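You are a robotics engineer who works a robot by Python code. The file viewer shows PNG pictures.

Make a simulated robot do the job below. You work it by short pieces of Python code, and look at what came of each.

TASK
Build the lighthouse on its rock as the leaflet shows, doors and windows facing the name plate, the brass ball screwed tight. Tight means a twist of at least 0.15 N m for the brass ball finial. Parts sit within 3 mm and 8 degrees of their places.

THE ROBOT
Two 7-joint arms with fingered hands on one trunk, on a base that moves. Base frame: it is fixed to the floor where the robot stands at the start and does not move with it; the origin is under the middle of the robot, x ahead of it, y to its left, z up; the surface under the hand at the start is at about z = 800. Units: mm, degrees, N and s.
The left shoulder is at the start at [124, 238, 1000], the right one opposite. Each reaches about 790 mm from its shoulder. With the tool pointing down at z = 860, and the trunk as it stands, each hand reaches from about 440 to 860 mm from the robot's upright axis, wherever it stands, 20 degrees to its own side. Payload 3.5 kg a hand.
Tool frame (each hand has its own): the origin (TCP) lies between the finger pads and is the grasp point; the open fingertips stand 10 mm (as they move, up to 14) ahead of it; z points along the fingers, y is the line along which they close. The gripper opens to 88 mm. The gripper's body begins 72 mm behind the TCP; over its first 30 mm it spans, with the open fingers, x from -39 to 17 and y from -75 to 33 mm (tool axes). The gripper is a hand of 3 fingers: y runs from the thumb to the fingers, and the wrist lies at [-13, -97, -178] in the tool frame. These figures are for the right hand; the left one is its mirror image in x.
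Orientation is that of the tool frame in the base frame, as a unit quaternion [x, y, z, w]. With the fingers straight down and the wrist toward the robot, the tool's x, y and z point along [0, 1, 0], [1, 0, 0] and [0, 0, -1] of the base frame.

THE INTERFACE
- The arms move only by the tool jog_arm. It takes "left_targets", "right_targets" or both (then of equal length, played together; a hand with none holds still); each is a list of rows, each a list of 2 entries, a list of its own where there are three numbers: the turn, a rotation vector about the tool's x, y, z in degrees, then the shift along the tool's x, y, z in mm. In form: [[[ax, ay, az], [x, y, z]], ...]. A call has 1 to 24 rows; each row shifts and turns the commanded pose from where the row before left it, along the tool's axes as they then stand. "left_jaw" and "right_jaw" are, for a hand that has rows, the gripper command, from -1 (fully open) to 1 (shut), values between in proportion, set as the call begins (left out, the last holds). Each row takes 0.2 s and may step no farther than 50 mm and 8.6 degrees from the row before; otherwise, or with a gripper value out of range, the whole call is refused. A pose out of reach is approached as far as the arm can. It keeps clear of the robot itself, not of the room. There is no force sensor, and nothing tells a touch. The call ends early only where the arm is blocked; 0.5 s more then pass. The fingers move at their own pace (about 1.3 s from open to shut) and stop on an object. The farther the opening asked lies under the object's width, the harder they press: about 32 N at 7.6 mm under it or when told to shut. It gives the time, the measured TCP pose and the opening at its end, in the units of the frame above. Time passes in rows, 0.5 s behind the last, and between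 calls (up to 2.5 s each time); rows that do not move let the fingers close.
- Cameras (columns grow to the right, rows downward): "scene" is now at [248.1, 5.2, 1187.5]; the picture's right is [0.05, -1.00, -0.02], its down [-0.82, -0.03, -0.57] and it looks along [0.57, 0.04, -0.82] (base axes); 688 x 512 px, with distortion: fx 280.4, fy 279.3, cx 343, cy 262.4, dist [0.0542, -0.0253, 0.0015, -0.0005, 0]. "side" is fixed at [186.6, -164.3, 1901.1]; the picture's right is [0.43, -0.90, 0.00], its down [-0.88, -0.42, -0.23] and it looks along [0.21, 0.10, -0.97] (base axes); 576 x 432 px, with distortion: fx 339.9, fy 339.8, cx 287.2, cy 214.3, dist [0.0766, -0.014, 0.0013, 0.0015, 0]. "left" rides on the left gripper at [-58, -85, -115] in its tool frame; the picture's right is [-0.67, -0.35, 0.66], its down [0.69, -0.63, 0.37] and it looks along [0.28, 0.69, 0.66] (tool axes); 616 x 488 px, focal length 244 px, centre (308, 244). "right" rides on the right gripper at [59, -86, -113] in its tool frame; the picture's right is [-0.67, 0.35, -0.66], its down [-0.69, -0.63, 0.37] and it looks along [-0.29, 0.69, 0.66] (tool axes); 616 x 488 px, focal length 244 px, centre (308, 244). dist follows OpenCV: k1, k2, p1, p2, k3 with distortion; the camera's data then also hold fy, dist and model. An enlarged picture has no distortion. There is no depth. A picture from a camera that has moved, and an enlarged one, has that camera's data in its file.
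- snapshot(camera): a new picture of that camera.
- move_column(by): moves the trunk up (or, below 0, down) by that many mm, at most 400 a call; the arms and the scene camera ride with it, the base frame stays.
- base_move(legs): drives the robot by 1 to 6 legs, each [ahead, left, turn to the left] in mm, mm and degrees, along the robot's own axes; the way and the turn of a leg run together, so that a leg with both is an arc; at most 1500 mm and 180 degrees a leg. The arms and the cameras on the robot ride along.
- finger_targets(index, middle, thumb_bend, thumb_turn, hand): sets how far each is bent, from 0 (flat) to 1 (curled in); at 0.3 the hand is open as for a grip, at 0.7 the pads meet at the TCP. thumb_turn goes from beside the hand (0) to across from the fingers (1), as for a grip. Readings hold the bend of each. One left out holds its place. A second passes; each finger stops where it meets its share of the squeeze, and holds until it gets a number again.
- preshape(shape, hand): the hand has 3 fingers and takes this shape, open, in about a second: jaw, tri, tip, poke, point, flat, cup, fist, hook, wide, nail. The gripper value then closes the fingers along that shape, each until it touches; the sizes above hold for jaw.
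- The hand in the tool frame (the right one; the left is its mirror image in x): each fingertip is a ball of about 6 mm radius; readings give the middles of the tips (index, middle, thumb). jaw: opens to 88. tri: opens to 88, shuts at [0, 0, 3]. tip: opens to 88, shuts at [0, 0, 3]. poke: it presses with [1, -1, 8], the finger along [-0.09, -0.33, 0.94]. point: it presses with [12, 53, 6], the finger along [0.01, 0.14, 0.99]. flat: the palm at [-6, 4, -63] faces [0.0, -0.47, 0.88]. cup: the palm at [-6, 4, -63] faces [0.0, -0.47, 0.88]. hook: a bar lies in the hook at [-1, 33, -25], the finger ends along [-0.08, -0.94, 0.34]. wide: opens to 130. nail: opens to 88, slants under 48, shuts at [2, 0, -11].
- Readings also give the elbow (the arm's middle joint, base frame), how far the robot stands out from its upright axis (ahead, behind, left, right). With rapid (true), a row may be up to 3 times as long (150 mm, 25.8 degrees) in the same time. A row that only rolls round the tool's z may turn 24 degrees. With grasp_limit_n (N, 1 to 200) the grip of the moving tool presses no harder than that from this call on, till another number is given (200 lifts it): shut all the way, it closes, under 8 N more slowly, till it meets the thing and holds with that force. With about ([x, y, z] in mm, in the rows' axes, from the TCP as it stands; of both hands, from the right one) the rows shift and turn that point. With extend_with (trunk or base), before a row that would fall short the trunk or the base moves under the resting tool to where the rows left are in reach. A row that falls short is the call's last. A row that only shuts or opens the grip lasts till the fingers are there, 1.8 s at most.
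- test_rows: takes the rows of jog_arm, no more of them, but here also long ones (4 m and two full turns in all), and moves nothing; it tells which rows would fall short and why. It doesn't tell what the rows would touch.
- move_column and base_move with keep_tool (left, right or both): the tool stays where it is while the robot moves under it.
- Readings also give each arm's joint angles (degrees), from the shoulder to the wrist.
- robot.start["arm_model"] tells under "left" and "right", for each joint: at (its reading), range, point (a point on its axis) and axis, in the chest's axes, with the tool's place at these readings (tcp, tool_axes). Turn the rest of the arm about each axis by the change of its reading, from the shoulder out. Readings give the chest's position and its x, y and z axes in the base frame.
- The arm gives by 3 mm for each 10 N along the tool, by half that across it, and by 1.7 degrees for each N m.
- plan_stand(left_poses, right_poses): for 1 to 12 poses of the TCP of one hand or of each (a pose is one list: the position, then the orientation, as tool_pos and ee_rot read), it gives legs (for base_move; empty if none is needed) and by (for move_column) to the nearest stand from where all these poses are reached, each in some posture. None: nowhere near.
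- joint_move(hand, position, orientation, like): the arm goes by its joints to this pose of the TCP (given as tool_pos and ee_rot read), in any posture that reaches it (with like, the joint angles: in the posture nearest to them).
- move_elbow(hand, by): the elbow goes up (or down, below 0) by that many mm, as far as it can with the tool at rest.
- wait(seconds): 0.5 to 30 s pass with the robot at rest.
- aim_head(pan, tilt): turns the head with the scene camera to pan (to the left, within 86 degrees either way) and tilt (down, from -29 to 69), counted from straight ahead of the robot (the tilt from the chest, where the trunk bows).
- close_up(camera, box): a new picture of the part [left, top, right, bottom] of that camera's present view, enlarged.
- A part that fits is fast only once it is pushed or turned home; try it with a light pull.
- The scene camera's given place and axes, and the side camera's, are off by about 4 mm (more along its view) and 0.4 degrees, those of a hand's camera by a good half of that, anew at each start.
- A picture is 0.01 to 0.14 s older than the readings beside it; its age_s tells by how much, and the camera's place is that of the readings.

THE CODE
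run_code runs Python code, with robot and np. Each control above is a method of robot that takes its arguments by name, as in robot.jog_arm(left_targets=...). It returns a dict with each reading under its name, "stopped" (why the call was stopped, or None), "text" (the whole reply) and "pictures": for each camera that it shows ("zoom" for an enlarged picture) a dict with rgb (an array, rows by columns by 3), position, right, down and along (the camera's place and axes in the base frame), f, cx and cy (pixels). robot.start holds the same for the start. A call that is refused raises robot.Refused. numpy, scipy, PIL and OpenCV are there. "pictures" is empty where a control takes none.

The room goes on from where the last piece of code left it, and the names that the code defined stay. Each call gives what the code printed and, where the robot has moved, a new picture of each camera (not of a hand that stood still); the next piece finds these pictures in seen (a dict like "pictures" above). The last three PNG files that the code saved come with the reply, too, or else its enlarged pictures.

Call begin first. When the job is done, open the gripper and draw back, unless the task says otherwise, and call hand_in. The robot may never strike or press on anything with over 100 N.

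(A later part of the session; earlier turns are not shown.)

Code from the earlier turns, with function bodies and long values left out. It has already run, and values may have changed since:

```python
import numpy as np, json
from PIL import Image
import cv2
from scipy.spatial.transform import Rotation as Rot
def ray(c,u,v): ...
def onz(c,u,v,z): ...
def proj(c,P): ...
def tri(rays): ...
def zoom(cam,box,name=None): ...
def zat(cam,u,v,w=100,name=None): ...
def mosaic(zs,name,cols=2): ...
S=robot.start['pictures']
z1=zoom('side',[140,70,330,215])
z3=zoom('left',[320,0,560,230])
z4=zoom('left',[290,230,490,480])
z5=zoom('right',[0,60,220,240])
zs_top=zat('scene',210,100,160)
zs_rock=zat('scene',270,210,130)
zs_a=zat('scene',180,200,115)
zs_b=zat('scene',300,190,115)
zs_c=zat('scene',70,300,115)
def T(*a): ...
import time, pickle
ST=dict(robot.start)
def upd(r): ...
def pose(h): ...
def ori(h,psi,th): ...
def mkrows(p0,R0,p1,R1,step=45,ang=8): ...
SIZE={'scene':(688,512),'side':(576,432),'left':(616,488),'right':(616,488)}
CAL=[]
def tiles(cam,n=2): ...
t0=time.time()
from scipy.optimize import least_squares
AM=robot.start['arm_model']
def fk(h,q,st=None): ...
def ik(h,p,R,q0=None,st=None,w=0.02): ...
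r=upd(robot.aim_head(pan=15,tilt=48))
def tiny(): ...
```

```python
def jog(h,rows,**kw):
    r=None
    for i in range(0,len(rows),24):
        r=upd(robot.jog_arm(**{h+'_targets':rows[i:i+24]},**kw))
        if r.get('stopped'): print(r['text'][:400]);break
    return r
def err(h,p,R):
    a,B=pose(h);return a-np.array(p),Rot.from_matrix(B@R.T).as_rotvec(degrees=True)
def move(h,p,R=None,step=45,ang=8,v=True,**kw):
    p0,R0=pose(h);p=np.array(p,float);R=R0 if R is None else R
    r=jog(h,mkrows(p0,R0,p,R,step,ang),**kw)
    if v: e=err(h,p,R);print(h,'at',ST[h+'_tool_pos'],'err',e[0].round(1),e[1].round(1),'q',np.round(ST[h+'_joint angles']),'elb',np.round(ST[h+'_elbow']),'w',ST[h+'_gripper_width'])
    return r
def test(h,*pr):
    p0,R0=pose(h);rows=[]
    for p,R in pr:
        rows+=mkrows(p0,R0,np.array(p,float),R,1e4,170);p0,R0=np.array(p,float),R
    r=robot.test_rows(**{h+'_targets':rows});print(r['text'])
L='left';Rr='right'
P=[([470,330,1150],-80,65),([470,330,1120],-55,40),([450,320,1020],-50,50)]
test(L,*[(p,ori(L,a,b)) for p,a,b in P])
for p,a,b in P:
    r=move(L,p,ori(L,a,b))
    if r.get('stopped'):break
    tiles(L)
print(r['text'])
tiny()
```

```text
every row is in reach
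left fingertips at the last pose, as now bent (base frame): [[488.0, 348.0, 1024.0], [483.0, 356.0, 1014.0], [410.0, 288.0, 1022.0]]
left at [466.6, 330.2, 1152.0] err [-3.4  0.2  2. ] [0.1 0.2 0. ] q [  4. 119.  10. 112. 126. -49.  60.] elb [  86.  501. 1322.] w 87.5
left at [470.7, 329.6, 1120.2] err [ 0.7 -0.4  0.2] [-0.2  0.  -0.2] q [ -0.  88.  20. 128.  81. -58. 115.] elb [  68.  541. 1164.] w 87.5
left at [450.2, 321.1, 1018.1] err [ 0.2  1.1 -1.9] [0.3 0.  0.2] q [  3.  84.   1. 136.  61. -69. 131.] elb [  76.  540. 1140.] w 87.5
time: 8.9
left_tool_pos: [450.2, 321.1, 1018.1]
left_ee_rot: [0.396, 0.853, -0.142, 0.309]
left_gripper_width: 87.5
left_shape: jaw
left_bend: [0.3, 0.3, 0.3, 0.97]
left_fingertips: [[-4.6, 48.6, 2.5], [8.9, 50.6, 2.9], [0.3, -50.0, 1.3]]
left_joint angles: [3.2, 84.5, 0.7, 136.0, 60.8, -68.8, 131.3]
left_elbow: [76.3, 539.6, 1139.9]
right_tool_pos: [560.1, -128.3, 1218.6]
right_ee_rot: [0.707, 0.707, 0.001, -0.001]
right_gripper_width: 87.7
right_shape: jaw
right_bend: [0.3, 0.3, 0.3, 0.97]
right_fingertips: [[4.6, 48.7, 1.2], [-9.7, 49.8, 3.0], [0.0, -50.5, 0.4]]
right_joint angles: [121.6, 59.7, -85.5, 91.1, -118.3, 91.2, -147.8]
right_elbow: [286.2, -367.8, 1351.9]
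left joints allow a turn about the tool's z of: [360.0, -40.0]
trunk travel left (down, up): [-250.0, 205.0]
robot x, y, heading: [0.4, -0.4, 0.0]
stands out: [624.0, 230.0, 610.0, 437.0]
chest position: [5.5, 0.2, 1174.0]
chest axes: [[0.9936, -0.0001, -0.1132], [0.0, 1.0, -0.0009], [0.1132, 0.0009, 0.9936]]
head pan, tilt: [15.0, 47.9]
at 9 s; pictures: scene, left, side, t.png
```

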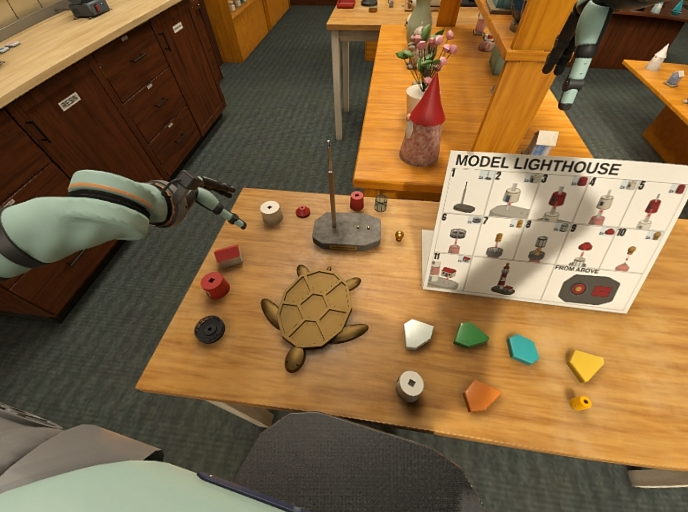

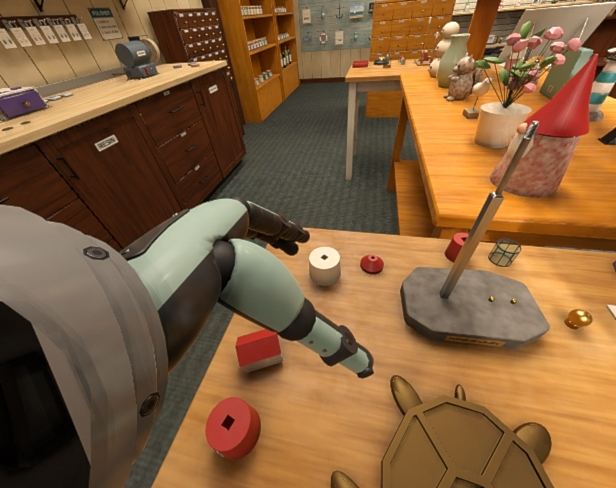

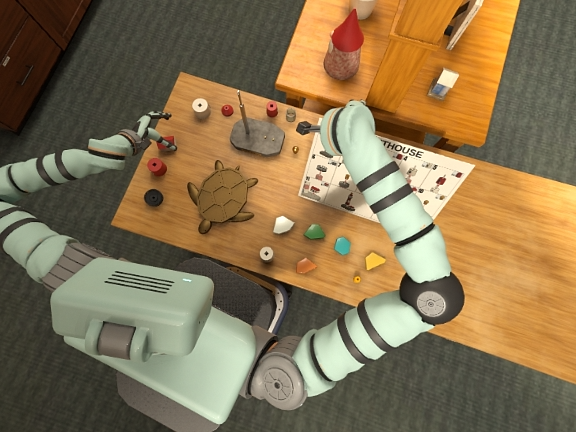

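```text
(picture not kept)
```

```python
P=[([500,330,940],-60,50),([500,300,940],-30,55),([520,380,960],-90,45),([560,390,1000],-100,65)]
test(L,*[(p,ori(L,a,b)) for p,a,b in P])
for p,a,b in P:
    r=move(L,p,ori(L,a,b))
    if r.get('stopped'):break
    tiles(L)
P=[([500,-80,1170],100,65),([480,-30,1120],110,45),([470,30,1020],85,50),([480,60,960],60,55)]
test(Rr,*[(p,ori(Rr,a,b)) for p,a,b in P])
tiny()
```

```text
every row is in reach
left fingertips at the last pose, as now bent (base frame): [[608.0, 375.0, 1003.0], [611.0, 387.0, 996.0], [512.0, 397.0, 1001.0]]
left at [499.5, 328.1, 940.2] err [-0.5 -1.9  0.2] [-0.3  0.  -0.3] q [ 12.  74. -15. 118.  57. -49. 104.] elb [ 100.  524. 1087.] w 87.5
left at [502.4, 300.6, 940.7] err [2.4 0.6 0.7] [ 0.1 -0.1 -0.1] q [  24.   55.  -22.  126.   50. -109.  150.] elb [ 158.  470. 1005.] w 87.5
left at [519.7, 379.0, 959.3] err [-0.3 -1.  -0.7] [ 0.1 -0.2  0.3] q [ 21.  72. -13.  87. 129. -56.  22.] elb [ 132.  521. 1088.] w 87.5
left at [559.7, 391.0, 1000.4] err [-0.3  1.   0.4] [0.  0.1 0.2] q [ 42.  73. -23.  80. 121. -72.  23.] elb [ 190.  509. 1124.] w 87.5
every row is in reach
right fingertips at the last pose, as now bent (base frame): [[524.0, 38.0, 962.0], [520.0, 28.0, 953.0], [436.0, 83.0, 960.0]]
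at 15 s; pictures: scene, left, side, t.png
```

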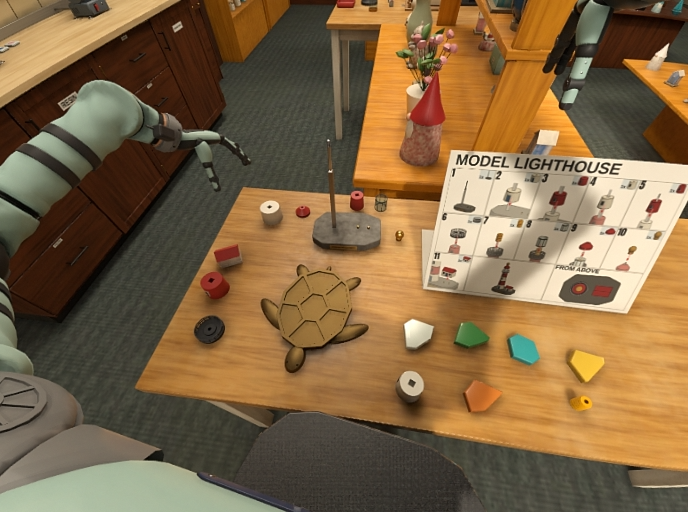

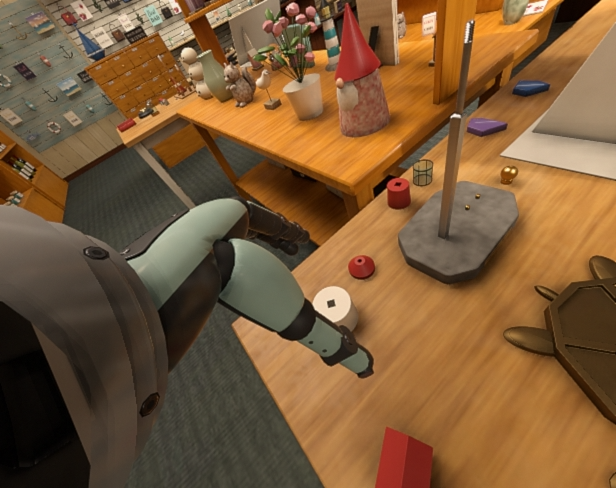

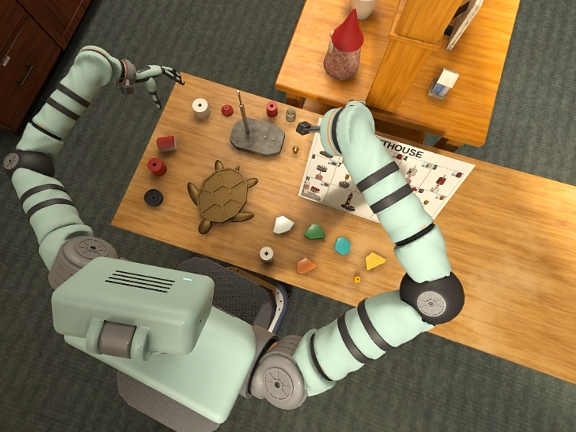

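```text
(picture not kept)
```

```python
sc=seen['scene']
print('TL',T((sc,451,150),(S['scene'],401,44),(S['side'],320,118)))
print('BL',T((sc,423,290),(S['scene'],392,274),(S['side'],298,196)))
print('BR',T((sc,627,312),(S['scene'],651,261),(S['side'],424,239)))
P=[([500,-80,1170],100,65),([460,-30,1130],100,45),([440,30,1030],75,50),([470,70,960],55,55)]
for p,a,b in P:
    r=move(Rr,p,ori(Rr,a,b))
    if r.get('stopped'):break
    tiles(Rr)
tiny()
```

```text
TL (array([ 648.46,  -41.07, 1057.03]), array([2.1, 1.3, 1. ]))
BL (array([496.51, -56.76, 794.4 ]), array([3.6, 2.4, 2. ]))
BR (array([ 547.  , -486.1 ,  786.93]), array([3.1, 1. , 2.5]))
right at [499.5, -83.2, 1172.2] err [-0.5 -3.2  2.2] [-0.4  0.1  0. ] q [ 103.   70.  -70.  111. -109.   68. -130.] elb [ 272. -430. 1287.] w 87.7
right at [459.7, -28.4, 1129.4] err [-0.3  1.6 -0.6] [ 0.1  0.2 -0. ] q [  87.   69.  -64.  123. -118.   48. -102.] elb [ 277. -447. 1228.] w 87.7
right at [441.7, 24.1, 1040.3] err [ 1.7 -5.9 10.3] [0.5 0.1 2.3] q [ 116.   48. -106.  131. -164.   68.  -36.] elb [ 327. -324. 1317.] w 87.8
right at [469.2, 71.0, 960.2] err [-0.8  1.   0.2] [-0.1 -0.2 -0.3] q [ 117.   21. -111.  111. -157.   86.  -26.] elb [ 349. -187. 1283.] w 87.9
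at 21 s; pictures: scene, right, side, t.png
```

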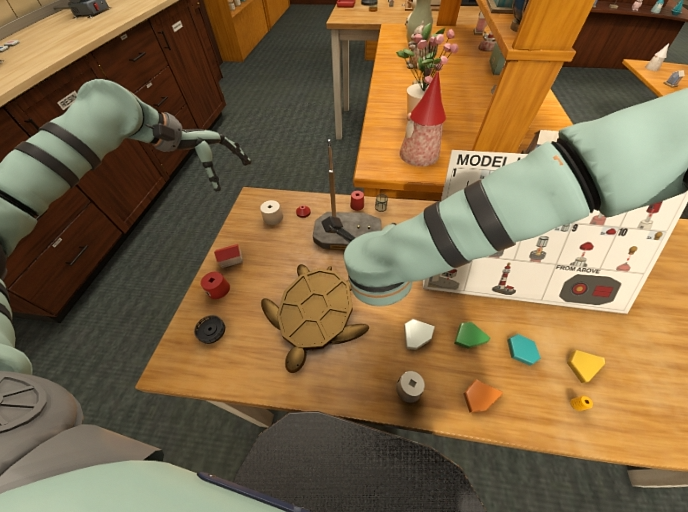

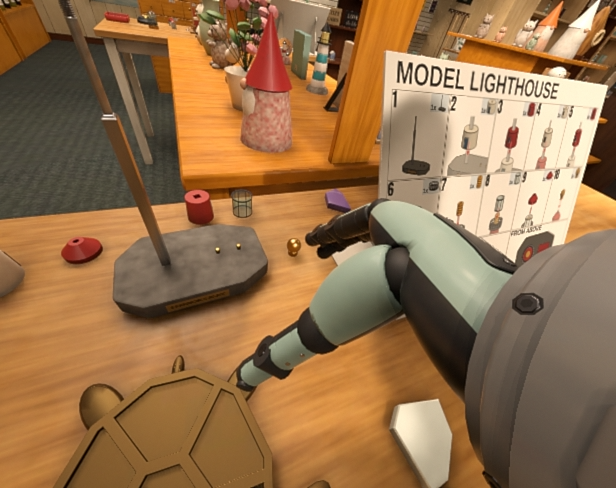

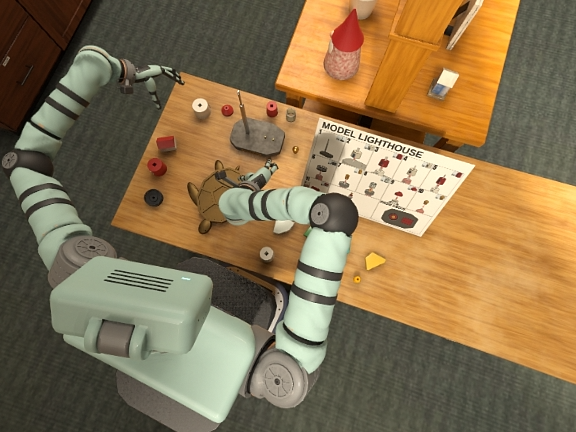

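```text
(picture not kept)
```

```python
tiles('scene')
pickle.dump(CAL,open('cal.pkl','wb'))
sift=cv2.SIFT_create(nfeatures=2500,contrastThreshold=0.02,enable_precise_upscale=True) if hasattr(cv2,'SIFT_create') else None
def camR(c):
    M=np.stack([c['right'],c['down'],c['along']],1);U,_,V=np.linalg.svd(M);return U@V
def feats(e):
    if 'xy' in e: return
    xy=[];ds=[]
    for t in e['tiles']:
        g=cv2.cvtColor(t['rgb'],cv2.COLOR_RGB2GRAY);k,d=sift.detectAndCompute(g,None)
        if d is None: continue
        p=np.array([q.pt for q in k])+0.5
        xy.append(np.c_[(p[:,0]-t['cx'])/t['f'],(p[:,1]-t['cy'])/t['f'],np.ones(len(p))]);ds.append(np.sqrt(d/d.sum(1,keepdims=True)))
    xy=np.vstack(xy);ds=np.vstack(ds).astype(np.float32)
    if e['cam'] in('left','right'):
        u=xy[:,0]*244.4+308;v=xy[:,1]*244.4+244
        if e['cam']=='right':u=616-u
        poly=np.array([[0,190],[250,190],[320,235],[300,280],[385,360],[375,390],[210,315],[175,380],[165,488],[0,488]],np.float32)
        m=np.array([cv2.pointPolygonTest(poly,(float(a),float(b)),False)<0 for a,b in zip(u,v)]);xy=xy[m];ds=ds[m]
    e['xy']=xy/np.linalg.norm(xy,axis=1,keepdims=True);e['ds']=ds;e['R']=camR(e['tiles'][0]);e['p']=np.array(e['tiles'][0]['position'])
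for e in CAL: feats(e)
print([(e['cam'],len(e['xy'])) for e in CAL])
def pairres(p1,d1,p2,d2):
    b=p2-p1;n=np.cross(d1,d2);nn=(n*n).sum(1)+1e-12
    t1=(np.cross(b,d2)*n).sum(1)/nn;t2=(np.cross(b,d1)*n).sum(1)/nn
    den=np.sqrt((np.cross(b,d1)**2).sum(1)+(np.cross(b,d2)**2).sum(1))
    return (n*b).sum(1)/den,t1,t2
bf=cv2.BFMatcher();MT={}
def match_all():
  for i in range(len(CAL)):
    for j in range(i+1,len(CAL)):
        if (i,j) in MT: continue
        a,b=CAL[i],CAL[j]
        if np.linalg.norm(a['p']-b['p'])<25: continue
        m=[x for x,y in bf.knnMatch(a['ds'],b['ds'],k=2) if x.distance<0.72*y.distance]
        if len(m)<5: continue
        ia=np.array([x.queryIdx for x in m]);ib=np.array([x.trainIdx for x in m])
        r,t1,t2=pairres(a['p'],a['xy'][ia]@a['R'].T,b['p'],b['xy'][ib]@b['R'].T)
        ok=(abs(r)<0.018)&(t1>80)&(t2>80)&(t1<8000)
        if ok.sum()>=8: MT[i,j]=(ia[ok],ib[ok],t1[ok])
t0=time.time();match_all();print(time.time()-t0,len(MT),sum(len(v[0]) for v in MT.values()))
CI={'scene':0,'left':1,'right':2}
def ba(sp=0.3,sr=0.04):
    n=len(CAL)
    sel={}
    rng=np.random.default_rng(0)
    for k,(ia,ib,t1) in MT.items():
        near=np.where(t1<1200)[0];far=np.where(t1>=1200)[0]
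        s=np.r_[rng.permutation(near)[:150],rng.permutation(far)[:40]].astype(int);sel[k]=(ia[s],ib[s])
    I=np.concatenate([[k[0]]*len(v[0]) for k,v in sel.items()]);J=np.concatenate([[k[1]]*len(v[0]) for k,v in sel.items()])
    A=np.vstack([CAL[k[0]]['xy'][v[0]] for k,v in sel.items()]);B=np.vstack([CAL[k[1]]['xy'][v[1]] for k,v in sel.items()])
    def poses(x):
        Ps=[];Rs=[]
        for i,e in enumerate(CAL):
            c=x[6*CI[e['cam']]:][:6]+x[18+6*i:][:6]
            Ps.append(e['p']+e['R']@c[:3]);Rs.append(e['R']@Rot.from_rotvec(c[3:],degrees=True).as_matrix())
        return np.array(Ps),np.array(Rs)
    def raw(x):
        Ps,Rs=poses(x);return pairres(Ps[I],np.einsum('nij,nj->ni',Rs[I],A),Ps[J],np.einsum('nij,nj->ni',Rs[J],B))[0]
    pr=np.r_[[4]*3,[.4]*3,([2.5]*3+[.25]*3)*2,([sp]*3+[sr]*3)*n]
    x=np.zeros(18+6*n)
    for s in(0.006,0.003,0.0015,0.001,0.0007,0.0007,0.0007,0.0007):
        r=raw(x);w=1/(1+(r/s)**2)/0.0015
        Jm=np.stack([(raw(x+1e-4*np.eye(len(x))[k])-r)/1e-4 for k in range(len(x))],1)*w[:,None]
        H=Jm.T@Jm+np.diag(1/pr**2);x=x-np.linalg.solve(H,Jm.T@(r*w)+x/pr**2)
    sd=np.sqrt(np.diag(np.linalg.inv(H)));r=raw(x)
    print('median res mrad',np.median(abs(r))*1e3,len(r))
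    for c,k in CI.items(): print(c,x[6*k:][:6],sd[6*k:][:6])
    return x
X=ba();print(X[18:].reshape(-1,6))
tiny()
```

```text
[('scene', 2047), ('left', 2475), ('right', 2870), ('scene', 2546), ('left', 2722), ('right', 3128), ('left', 3118), ('left', 3962), ('left', 2702), ('left', 2557), ('left', 1858), ('left', 3342), ('left', 2857), ('right', 3302), ('right', 3292), ('right', 3587), ('right', 3014), ('scene', 1996)]
61.271636724472046 138 16313
median res mrad 0.2841534107742927 9653
scene [ 3.14 -1.97 -2.07  0.36  0.03 -0.63] [0.41 0.42 0.54 0.03 0.04 0.05]
left [-0.94  1.24 -5.29  0.14  0.02  0.  ] [0.27 0.28 0.45 0.03 0.03 0.04]
right [ 3.48 -2.52  0.25  0.24 -0.01 -0.24] [0.34 0.34 0.43 0.03 0.03 0.04]
[[-0.13 -0.09 -0.17  0.01  0.   -0.  ]
 [ 0.08 -0.01 -0.34  0.02  0.01 -0.03]
 [ 0.16 -1.07  0.68  0.04  0.05  0.05]
 [ 0.07  0.09  0.05  0.   -0.    0.  ]
 [ 0.26  0.15 -0.18  0.07  0.02  0.  ]
 [ 0.43  0.57 -0.17 -0.03  0.01 -0.  ]
 [-0.13 -0.31  0.5  -0.05 -0.01 -0.05]
 [-0.09 -0.13  0.23 -0.03 -0.04  0.02]
 [-0.2   0.54  0.13 -0.02 -0.01  0.09]
 [-0.27  0.13 -0.11 -0.01 -0.   -0.  ]
 [ 0.22  0.07 -0.3   0.02  0.01 -0.01]
 [-0.31 -0.19  0.12 -0.04  0.05 -0.02]
 [ 0.42 -0.23 -0.12  0.05 -0.04  0.  ]
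 [ 0.09  0.21 -0.28  0.03  0.01  0.02]
 [-0.42  0.03  0.13  0.01 -0.   -0.01]
 [ 0.19 -0.25 -0.1  -0.01 -0.01 -0.  ]
 [-0.4   0.47 -0.26 -0.03 -0.06 -0.06]
 [ 0.08 -0.01  0.11 -0.01  0.   -0.  ]]
at 21 s; pictures: t.png
```

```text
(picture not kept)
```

```python
CORR={c:X[6*k:][:6].copy() for c,k in CI.items()}
def fix(c,cam):
    if cam=='side' or c.get('fixed'): return c
    c=dict(c);R=camR(c);k=CORR[cam];c['position']=np.array(c['position'])+R@k[:3]
    R=R@Rot.from_rotvec(k[3:],degrees=True).as_matrix();c['right'],c['down'],c['along']=R.T;c['fixed']=True;c['cam']=cam;return c
def snap(cam): return fix(robot.snapshot(camera=cam)['pictures'][cam],cam)
CUR={}
def look(cam,P,mm=80,c=None,minw=None):
    c=c or snap(cam);u,v=proj(c,P);W,H=SIZE[cam]
    d=(np.array(P)-c['position'])@c['along'];w=max(mm*c['f']/d,minw or W/6)
    z=fix(zat(cam,u,v,min(w,W)),cam);z['st']=dict(ST);return z
def mark(z,P=None,lines=None,col=(0,255,0)):
    im=(z['rgb'] if 'ov' not in z else z['ov']).copy()
    if P is not None:
        for u,v in np.atleast_2d(proj(z,P)): cv2.drawMarker(im,(int(u),int(v)),col,cv2.MARKER_CROSS,9,1)
    for l in lines or []:
        q=proj(z,l);cv2.polylines(im,[((q-0.5)*16).round().astype(np.int32)],False,col,1,cv2.LINE_AA,4)
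    return im
cl,cr,cs=snap(L),snap(Rr),snap('scene')
A={}
for n,P_ in dict(tip=[621,192,1055],sh=[621,192,998],base=[621,192,822],pegs=[631,116,825]).items():
    A[n,'l']=look(L,P_,40,cl);A[n,'r']=look(Rr,P_,40,cr)
mosaic([A['tip','l'],A['tip','r'],A['sh','l'],A['sh','r']],'a.png')
mosaic([A['base','l'],A['base','r'],A['pegs','l'],A['pegs','r']],'b.png')
```

```text
at 21 s; pictures: a.png, b.png
```

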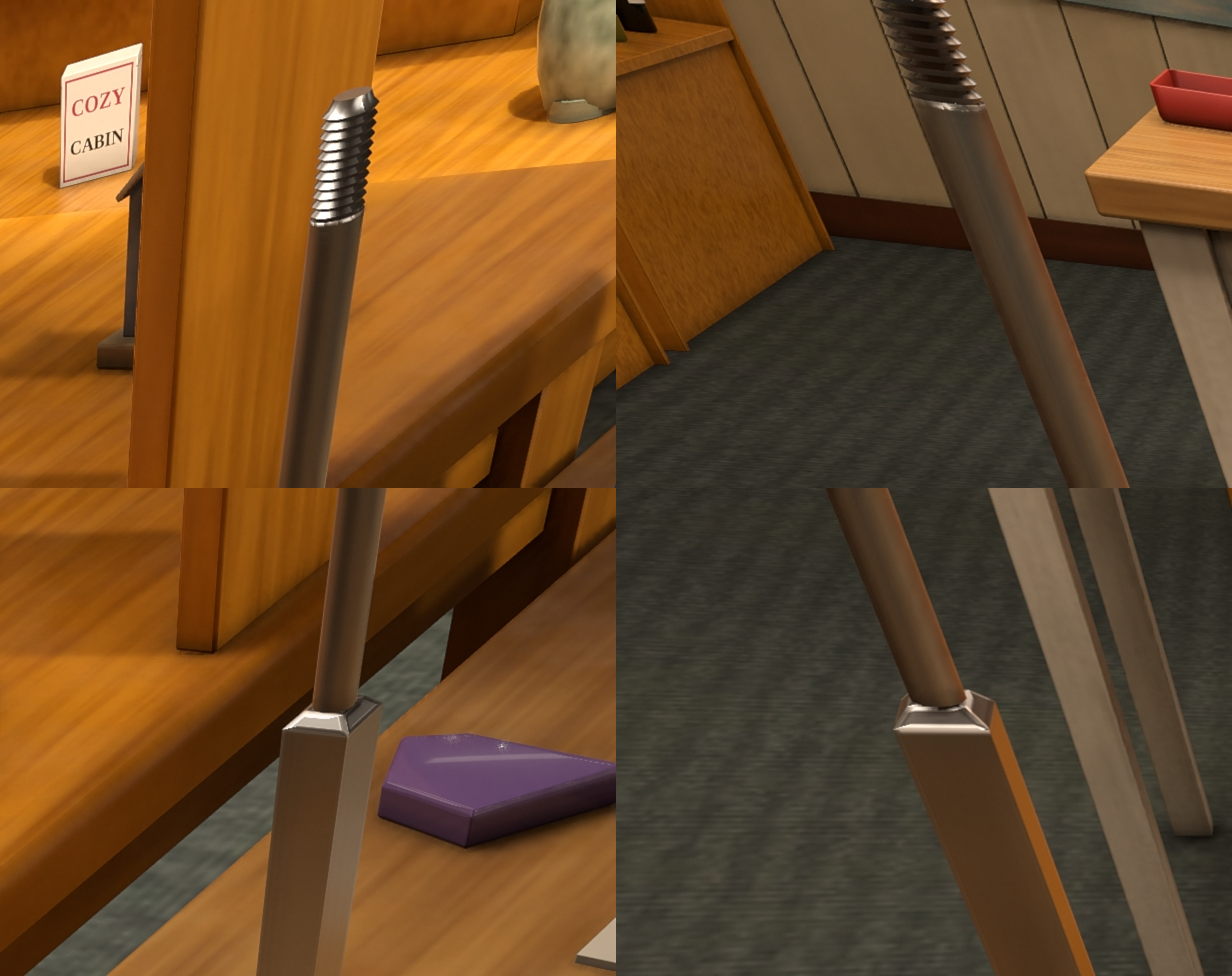

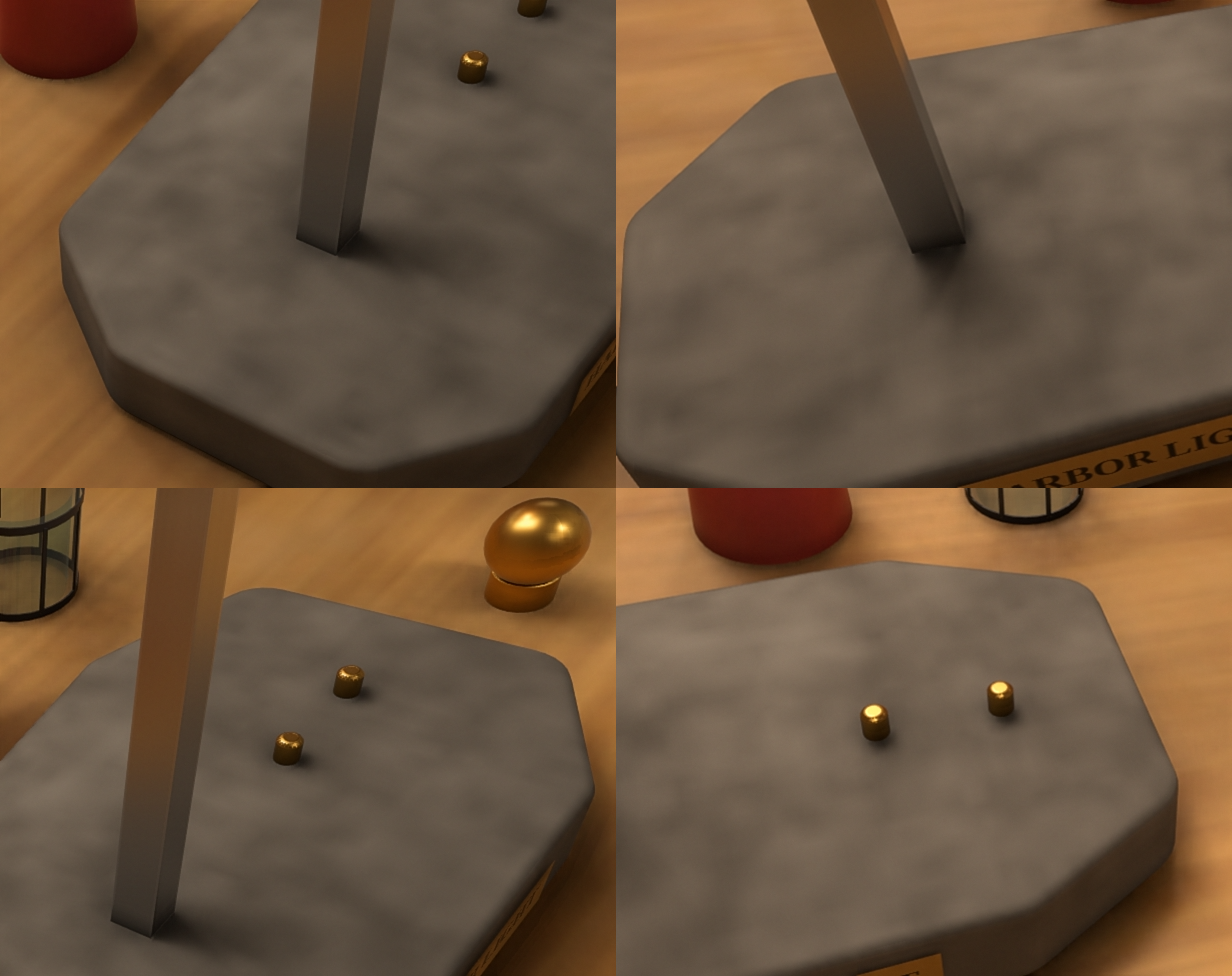

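```python
zt=fix(zs_top,'scene');zr=fix(zs_rock,'scene')
print('thread base',T((A['tip','l'],337,219),(A['tip','r'],950-616,104)))
print('tip',T((A['tip','l'],352,94),(zt,965-688,30)))
print('shoulder',T((A['sh','l'],335,707-488),(A['sh','r'],937-616,700-488)))
print('corner FL',T((A['base','l'],338,255),(A['base','r'],913-616,253)))
print('corner FR',T((A['base','l'],359,232),(A['base','r'],965-616,243)))
print('peg1',T((A['pegs','l'],290,737-488),(A['pegs','r'],874-616,711-488)),T((A['pegs','l'],290,737-488),(A['pegs','r'],874-616,711-488),(zr,436,213)))
print('peg2',T((A['pegs','l'],351,670-488),(A['pegs','r'],1000-616,688-488)))
for n,P_ in dict(d1=[632,380,825],roof=[672,304,812],d4=[741,161,820],glass=[750,92,815],ball=[639,21,815]).items():
    A[n,'l']=look(L,P_,80,cl);A[n,'r']=look(Rr,P_,80,cr)
A['d1','s']=look('scene',[632,380,825],80,cs)
mosaic([A['d1','l'],A['d1','r'],A['d1','s'],A['roof','l']],'a.png')
mosaic([A['d4','l'],A['d4','r'],A['glass','r'],A['ball','r']],'b.png')
```

```text
thread base (array([ 619.95,  188.74, 1057.1 ]), array([0.5, 0.5]))
tip (array([ 619.51,  189.5 , 1069.14]), array([0.3, 0.3]))
shoulder (array([ 619.64,  189.04, 1002.15]), array([0.8, 0.8]))
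corner FL (array([613.91, 192.92, 826.94]), array([1.2, 1.2]))
corner FR (array([615.8 , 183.68, 826.24]), array([1.4, 1.4]))
peg1 (array([630.19, 126.99, 833.42]), array([1., 1.])) (array([629.98, 127.15, 833.48]), array([0.8, 1.1, 0.3]))
peg2 (array([634.54,  99.55, 833.6 ]), array([0.8, 0.8]))
at 21 s; pictures: a.png, b.png
```

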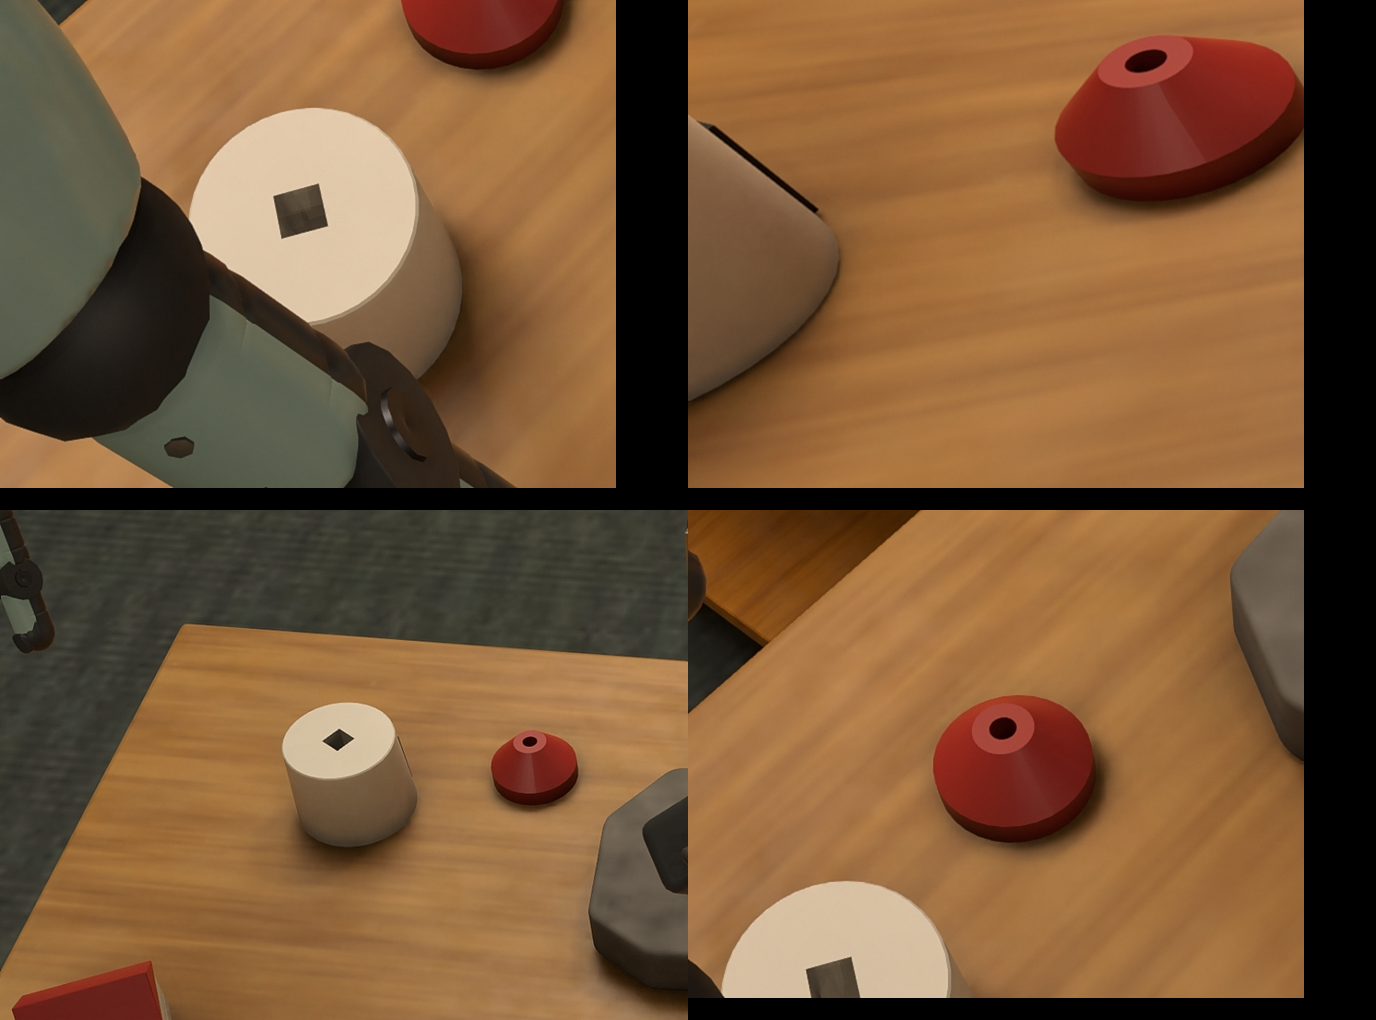

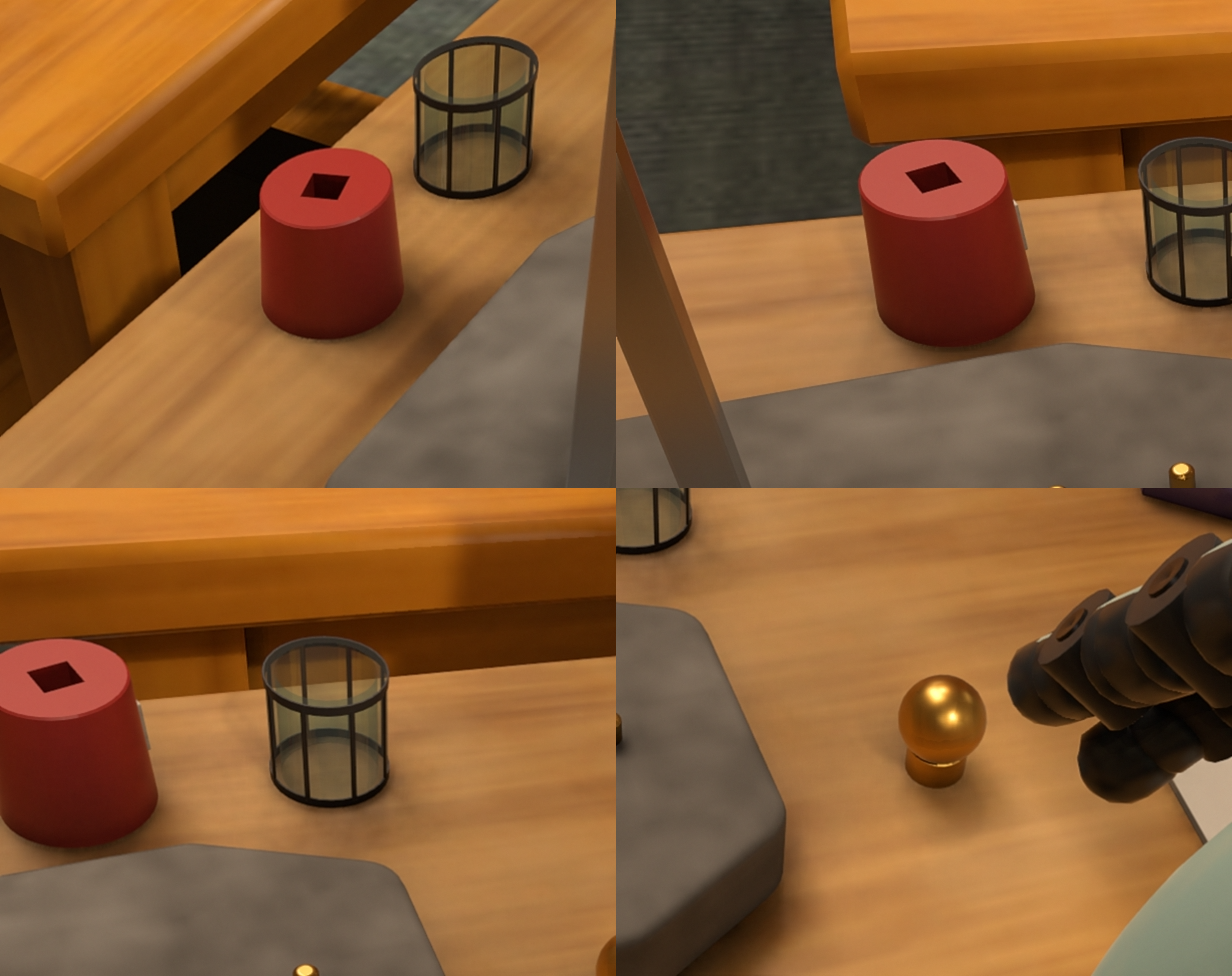

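```python
for e,z,cam in((CAL[12],A['base','l'],L),(CAL[16],A['base','r'],Rr)):
    f0=fix(e['tiles'][0],cam);print(cam,[t['position'] for t in e['tiles']],f0['position']-z['position'],Rot.from_matrix(camR(f0).T@camR(z)).as_rotvec(degrees=True))
n=len(CAL);M=np.zeros((n,n),int)
for (i,j),v in MT.items(): M[i,j]=(v[2]<1200).sum();M[j,i]=(v[2]>=1200).sum()
print([e['cam'][0] for e in CAL]);print(M)
r=upd(robot.wait(seconds=1));print(ST['left_tool_pos'],ST['right_tool_pos'],ST['left_ee_rot'],ST['right_ee_rot'])
r=upd(robot.wait(seconds=1));print(ST['left_tool_pos'],ST['right_tool_pos'],ST['left_ee_rot'],ST['right_ee_rot'])
tiny()
```

```text
left [array([ 473.3,  403.5, 1128.6]), array([ 473.3,  403.5, 1128.6]), array([ 473.3,  403.5, 1128.6]), array([ 473.3,  403.5, 1128.6])] [ 1.19 -0.11 -1.41] [-0.07  0.14  0.04]
right [array([ 388.6,  106.6, 1085.4]), array([ 388.6,  106.6, 1085.4]), array([ 388.6,  106.6, 1085.4]), array([ 388.6,  106.6, 1085.4])] [0. 0. 0.] [0. 0. 0.]
['s', 'l', 'r', 's', 'l', 'r', 'l', 'l', 'l', 'l', 'l', 'l', 'l', 'r', 'r', 'r', 'r', 's']
[[  0  39 176 243   9  97  24  19  15   5   8  11   0  85  37 191 148 158]
 [  8   0   0  21  98   0  73  77   0  61  29  27  33  10   4  30  33  36]
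 [  0   0   0  81   0 231  18  13   0   0   0   0   0 117  61  78  62  66]
 [ 41  38   1   0  29 199  47  25  16   3   5  12   8  76  29 119  41   0]
 [  2 452   0  31   0  16 185 114  84  38  18  29  54   4   4   5  13  11]
 [  1   0  78   1   7   0  30  21   0   0   0   4   0 121  36  52  15  74]
 [ 11 232   4  42 300   3   0 207  76  42  15  41  69   8   2  18  14  25]
 [ 16 221   2  57 232  13 364   0  91  62   9  39  63   5  15  11  14   8]
 [  9   0   0  49 136   0 231 345   0 101  34  30  34   4  10  15  14  14]
 [ 22 178   0  47  92   0 183 289 328   0  24  61  43   1   2   2  10   2]
 [ 16  49   0  37  47   0  59  86 160  90   0   3   4   1   4   5   7   4]
 [  4  43   0   4  33  16  70  81  53  98   5   0 145   4   0   7   9   7]
 [  0  91   0  10  82  11 137 127  95 116   9 253   0   2   2   4  14   7]
 [ 26  76   3  80  99  36  94 139  89 117  40  23  65   0 123  64  36  64]
 [  8 115   1  47 116   3 112 172 217 104 143   9  24 165   0  45   0  23]
 [ 51  85  21  39  59  11 104 127 118 162  38  78  86 169 105   0 130 100]
 [  3  15   1   2   7   1  13  13  16  19   5  75  19  12   0  19   0  77]
 [ 49  26   5   0  28   2  39  84  56  58  36   9   8  82  43  55   2   0]]
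[559.7, 391.0, 1000.5] [470.6, 69.5, 958.2] [0.747, 0.629, -0.166, 0.139] [0.848, 0.437, 0.267, -0.136]
[559.6, 391.0, 1000.5] [470.5, 69.5, 958.2] [0.747, 0.629, -0.166, 0.139] [0.848, 0.437, 0.267, -0.136]
at 23 s; pictures: scene, side, t.png
```

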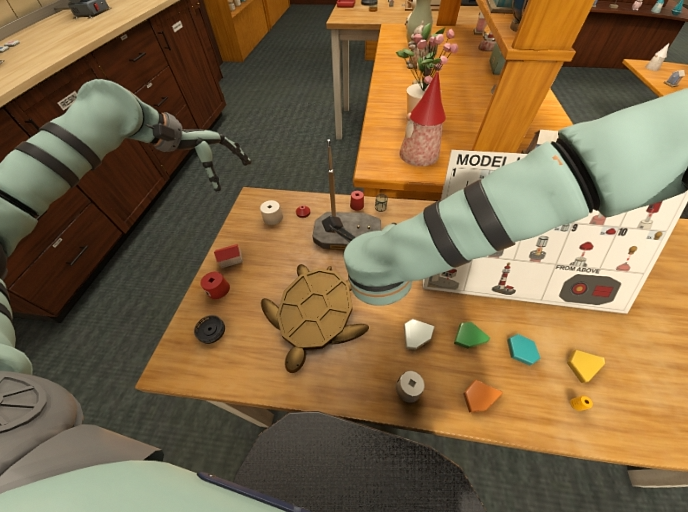

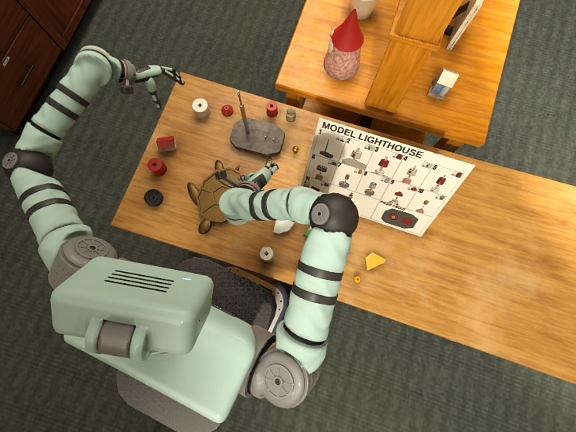

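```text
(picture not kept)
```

```python
def wait(s=1.5): return upd(robot.wait(seconds=s))
OLD=CAL;CAL=OLD[:6]+[];MT={k:v for k,v in MT.items() if k[1]<6}
CAL=[OLD[0],OLD[1],OLD[2]];MT={k:v for k,v in MT.items() if k[1]<3}
tiles(L);tiles(Rr);tiles('scene')
def mv(h,p,R,**kw):
    r=move(h,p,R,v=False,**kw);e0=err(h,p,R)[0];wait();e=err(h,p,R)
    print(h,'e0',e0.round(1),'err',e[0].round(1),e[1].round(1),'q',np.round(ST[h+'_joint angles']),'elb',np.round(ST[h+'_elbow']));return r
for p,a,b in [([470,70,1020],80,55),([450,0,1080],105,60),([470,-40,1130],115,40),([460,-120,1160],100,75)]:
    r=mv(Rr,p,ori(Rr,a,b))
    if r.get('stopped'):break
    tiles(Rr)
tiles('scene')
for p,a,b in [([500,330,1050],-110,60),([470,280,1000],-95,45),([470,280,1000],-70,70),([480,300,950],-45,50),([500,380,930],-40,45)]:
    r=mv(L,p,ori(L,a,b))
    if r.get('stopped'):break
    tiles(L)
tiny()
```

```text
right e0 [ 2.6  1.7 -0.7] err [ 3.   1.6 -0.2] [-0.  -0.4  0. ] q [ 118.   37. -108.  117. -155.   61.  -41.] elb [ 340. -266. 1313.]
right e0 [ 0.6 -1.4  0. ] err [ 0.7 -0.9  0. ] [0.1 0.3 0. ] q [ 133.   57. -120.  122. -122.   23.  -74.] elb [ 274. -347. 1377.]
right e0 [-0.5 -0.9  1.2] err [0.  0.9 0.6] [-0.1  0.2  0.2] q [ 144.   55. -147.  110. -114.  -32.  -50.] elb [ 251. -335. 1414.]
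right e0 [  3.5  43.5 -17.5] err [  3.3  43.6 -17.4] [18.9  5.9  8.3] q [ 153.   60. -147.  116. -163.  -16.  -13.] elb [ 206. -354. 1436.]
left e0 [-2.7 -0.1  1.5] err [-2.6 -0.1  1.4] [-0.4  0.1 -0.2] q [ 38.  81. -19.  94. 134. -75.  26.] elb [ 167.  519. 1146.]
left e0 [ 1.2  2.2 -0.6] err [ 1.   1.8 -0.7] [ 0.2 -0.1  0.1] q [ 19.  81. -16. 110. 120. -45.  37.] elb [ 117.  532. 1123.]
left e0 [ 1.4 -2.3  2.2] err [ 1.2 -2.1  2.2] [ 0.   0.1 -0. ] q [ 41.  86. -33. 129.  76. -76. 109.] elb [ 159.  523. 1166.]
left e0 [ 1.   1.3 -2. ] err [ 0.8  1.2 -1.5] [ 0.1  0.  -0. ] q [ 20.  78. -28. 131.  43. -72. 145.] elb [ 123.  528. 1102.]
left e0 [-0.5 -1.4 -1.1] err [-0.5 -1.4 -1. ] [-0.1  0.   0.2] q [ 10.  82. -22. 120.  34. -53. 144.] elb [  91.  534. 1115.]
at 49 s; pictures: scene, right, left, side, t.png
```

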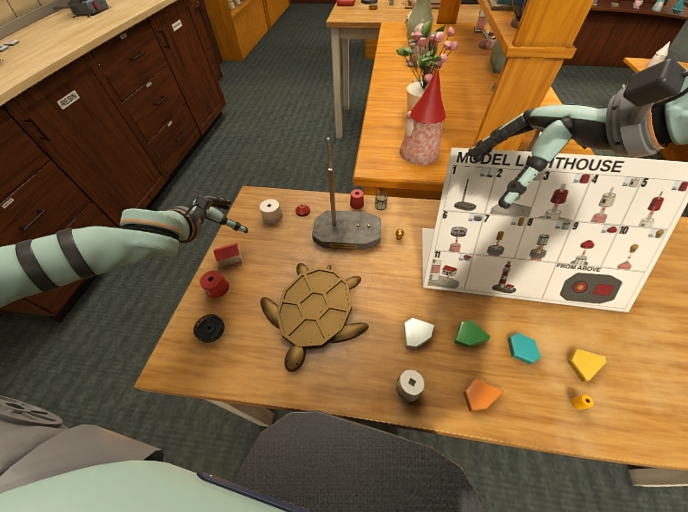

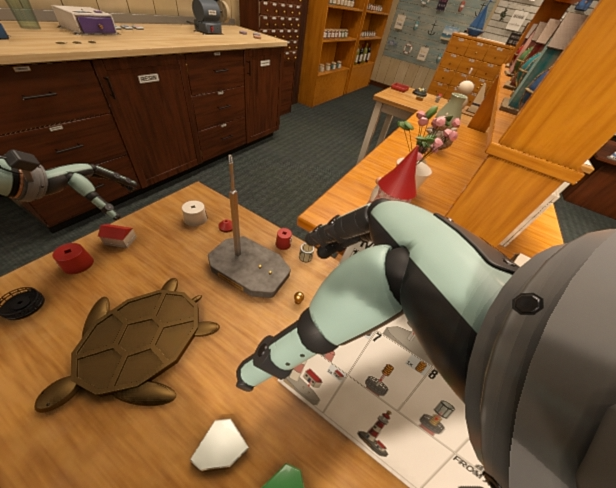

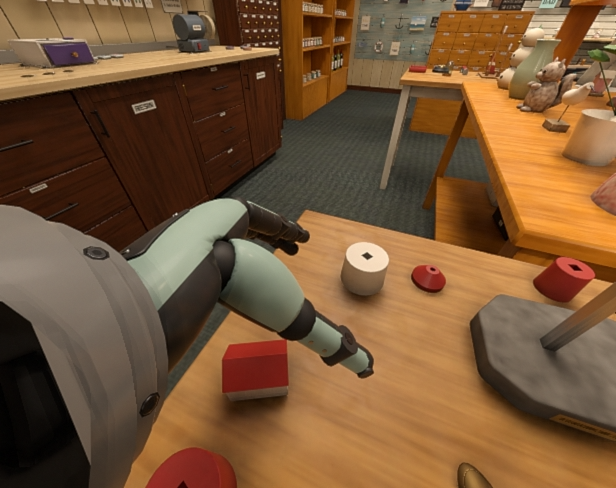

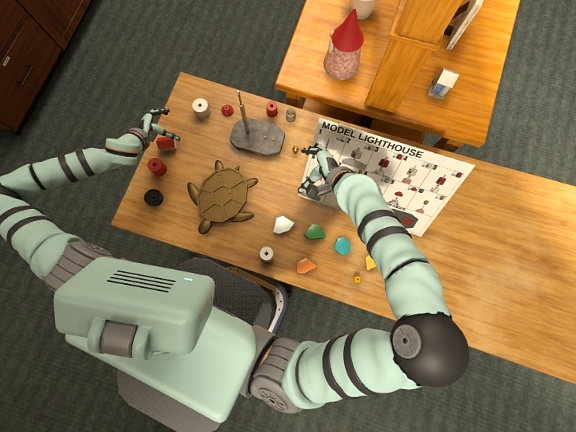

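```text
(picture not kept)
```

```python
for e in CAL: feats(e)
match_all();X=ba(0.2,0.03);print([e['cam'][0] for e in CAL]);print(X[18:].reshape(-1,6))
CORR={c:X[6*k:][:6].copy() for c,k in CI.items()}
tiny()
```

```text
median res mrad 0.30480318447883736 7752
scene [ 2.42 -2.55 -3.28  0.34  0.02 -0.54] [0.37 0.42 0.49 0.03 0.03 0.04]
left [-1.32  0.2  -6.18  0.13 -0.01  0.06] [0.26 0.3  0.42 0.03 0.03 0.03]
right [ 4.34 -4.17 -0.17  0.2  -0.01 -0.14] [0.29 0.33 0.36 0.03 0.03 0.03]
['s', 'l', 'r', 'l', 'r', 's', 'r', 'r', 'r', 'r', 's', 'l', 'l', 'l', 'l', 'l']
[[-0.03  0.04 -0.02  0.   -0.   -0.  ]
 [-0.02  0.11 -0.15  0.02  0.02 -0.01]
 [-0.11 -0.23  0.26  0.02  0.    0.02]
 [ 0.03  0.05  0.04  0.01 -0.04  0.02]
 [ 0.07  0.01 -0.02 -0.02 -0.01  0.01]
 [ 0.03 -0.02 -0.   -0.    0.   -0.  ]
 [ 0.07  0.03 -0.25  0.04  0.04  0.01]
 [ 0.24  0.29 -0.12 -0.06 -0.01 -0.02]
 [-0.01 -0.3   0.18  0.05 -0.   -0.04]
 [-0.22  0.17 -0.06 -0.02 -0.02  0.01]
 [ 0.01 -0.03  0.02  0.    0.    0.  ]
 [ 0.05  0.05 -0.18  0.    0.03 -0.01]
 [-0.1   0.    0.13 -0.03  0.01 -0.01]
 [ 0.   -0.28  0.05  0.03 -0.01  0.02]
 [ 0.03  0.09  0.1  -0.07 -0.02  0.02]
 [ 0.   -0.01 -0.04  0.03  0.01 -0.03]]
at 49 s; pictures: t.png
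```

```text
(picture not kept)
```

```python
def refix(z):
    return z
cl,cr,cs=snap(L),snap(Rr),snap('scene')
A={}
for n,P_ in dict(d1=[632,378,825],base=[620,189,826]).items():
    A[n,'l']=look(L,P_,60,cl);A[n,'r']=look(Rr,P_,60,cr)
mosaic([A['d1','l'],A['d1','r'],A['base','l'],A['base','r']],'a.png')
A['tip','r']=look(Rr,[620,189,1035],60,cr);A['tip','s']=look('scene',[620,189,1035],60,cs)
mosaic([A['tip','r'],A['tip','s']],'b.png')
```

```text
at 49 s; pictures: a.png, b.png
```

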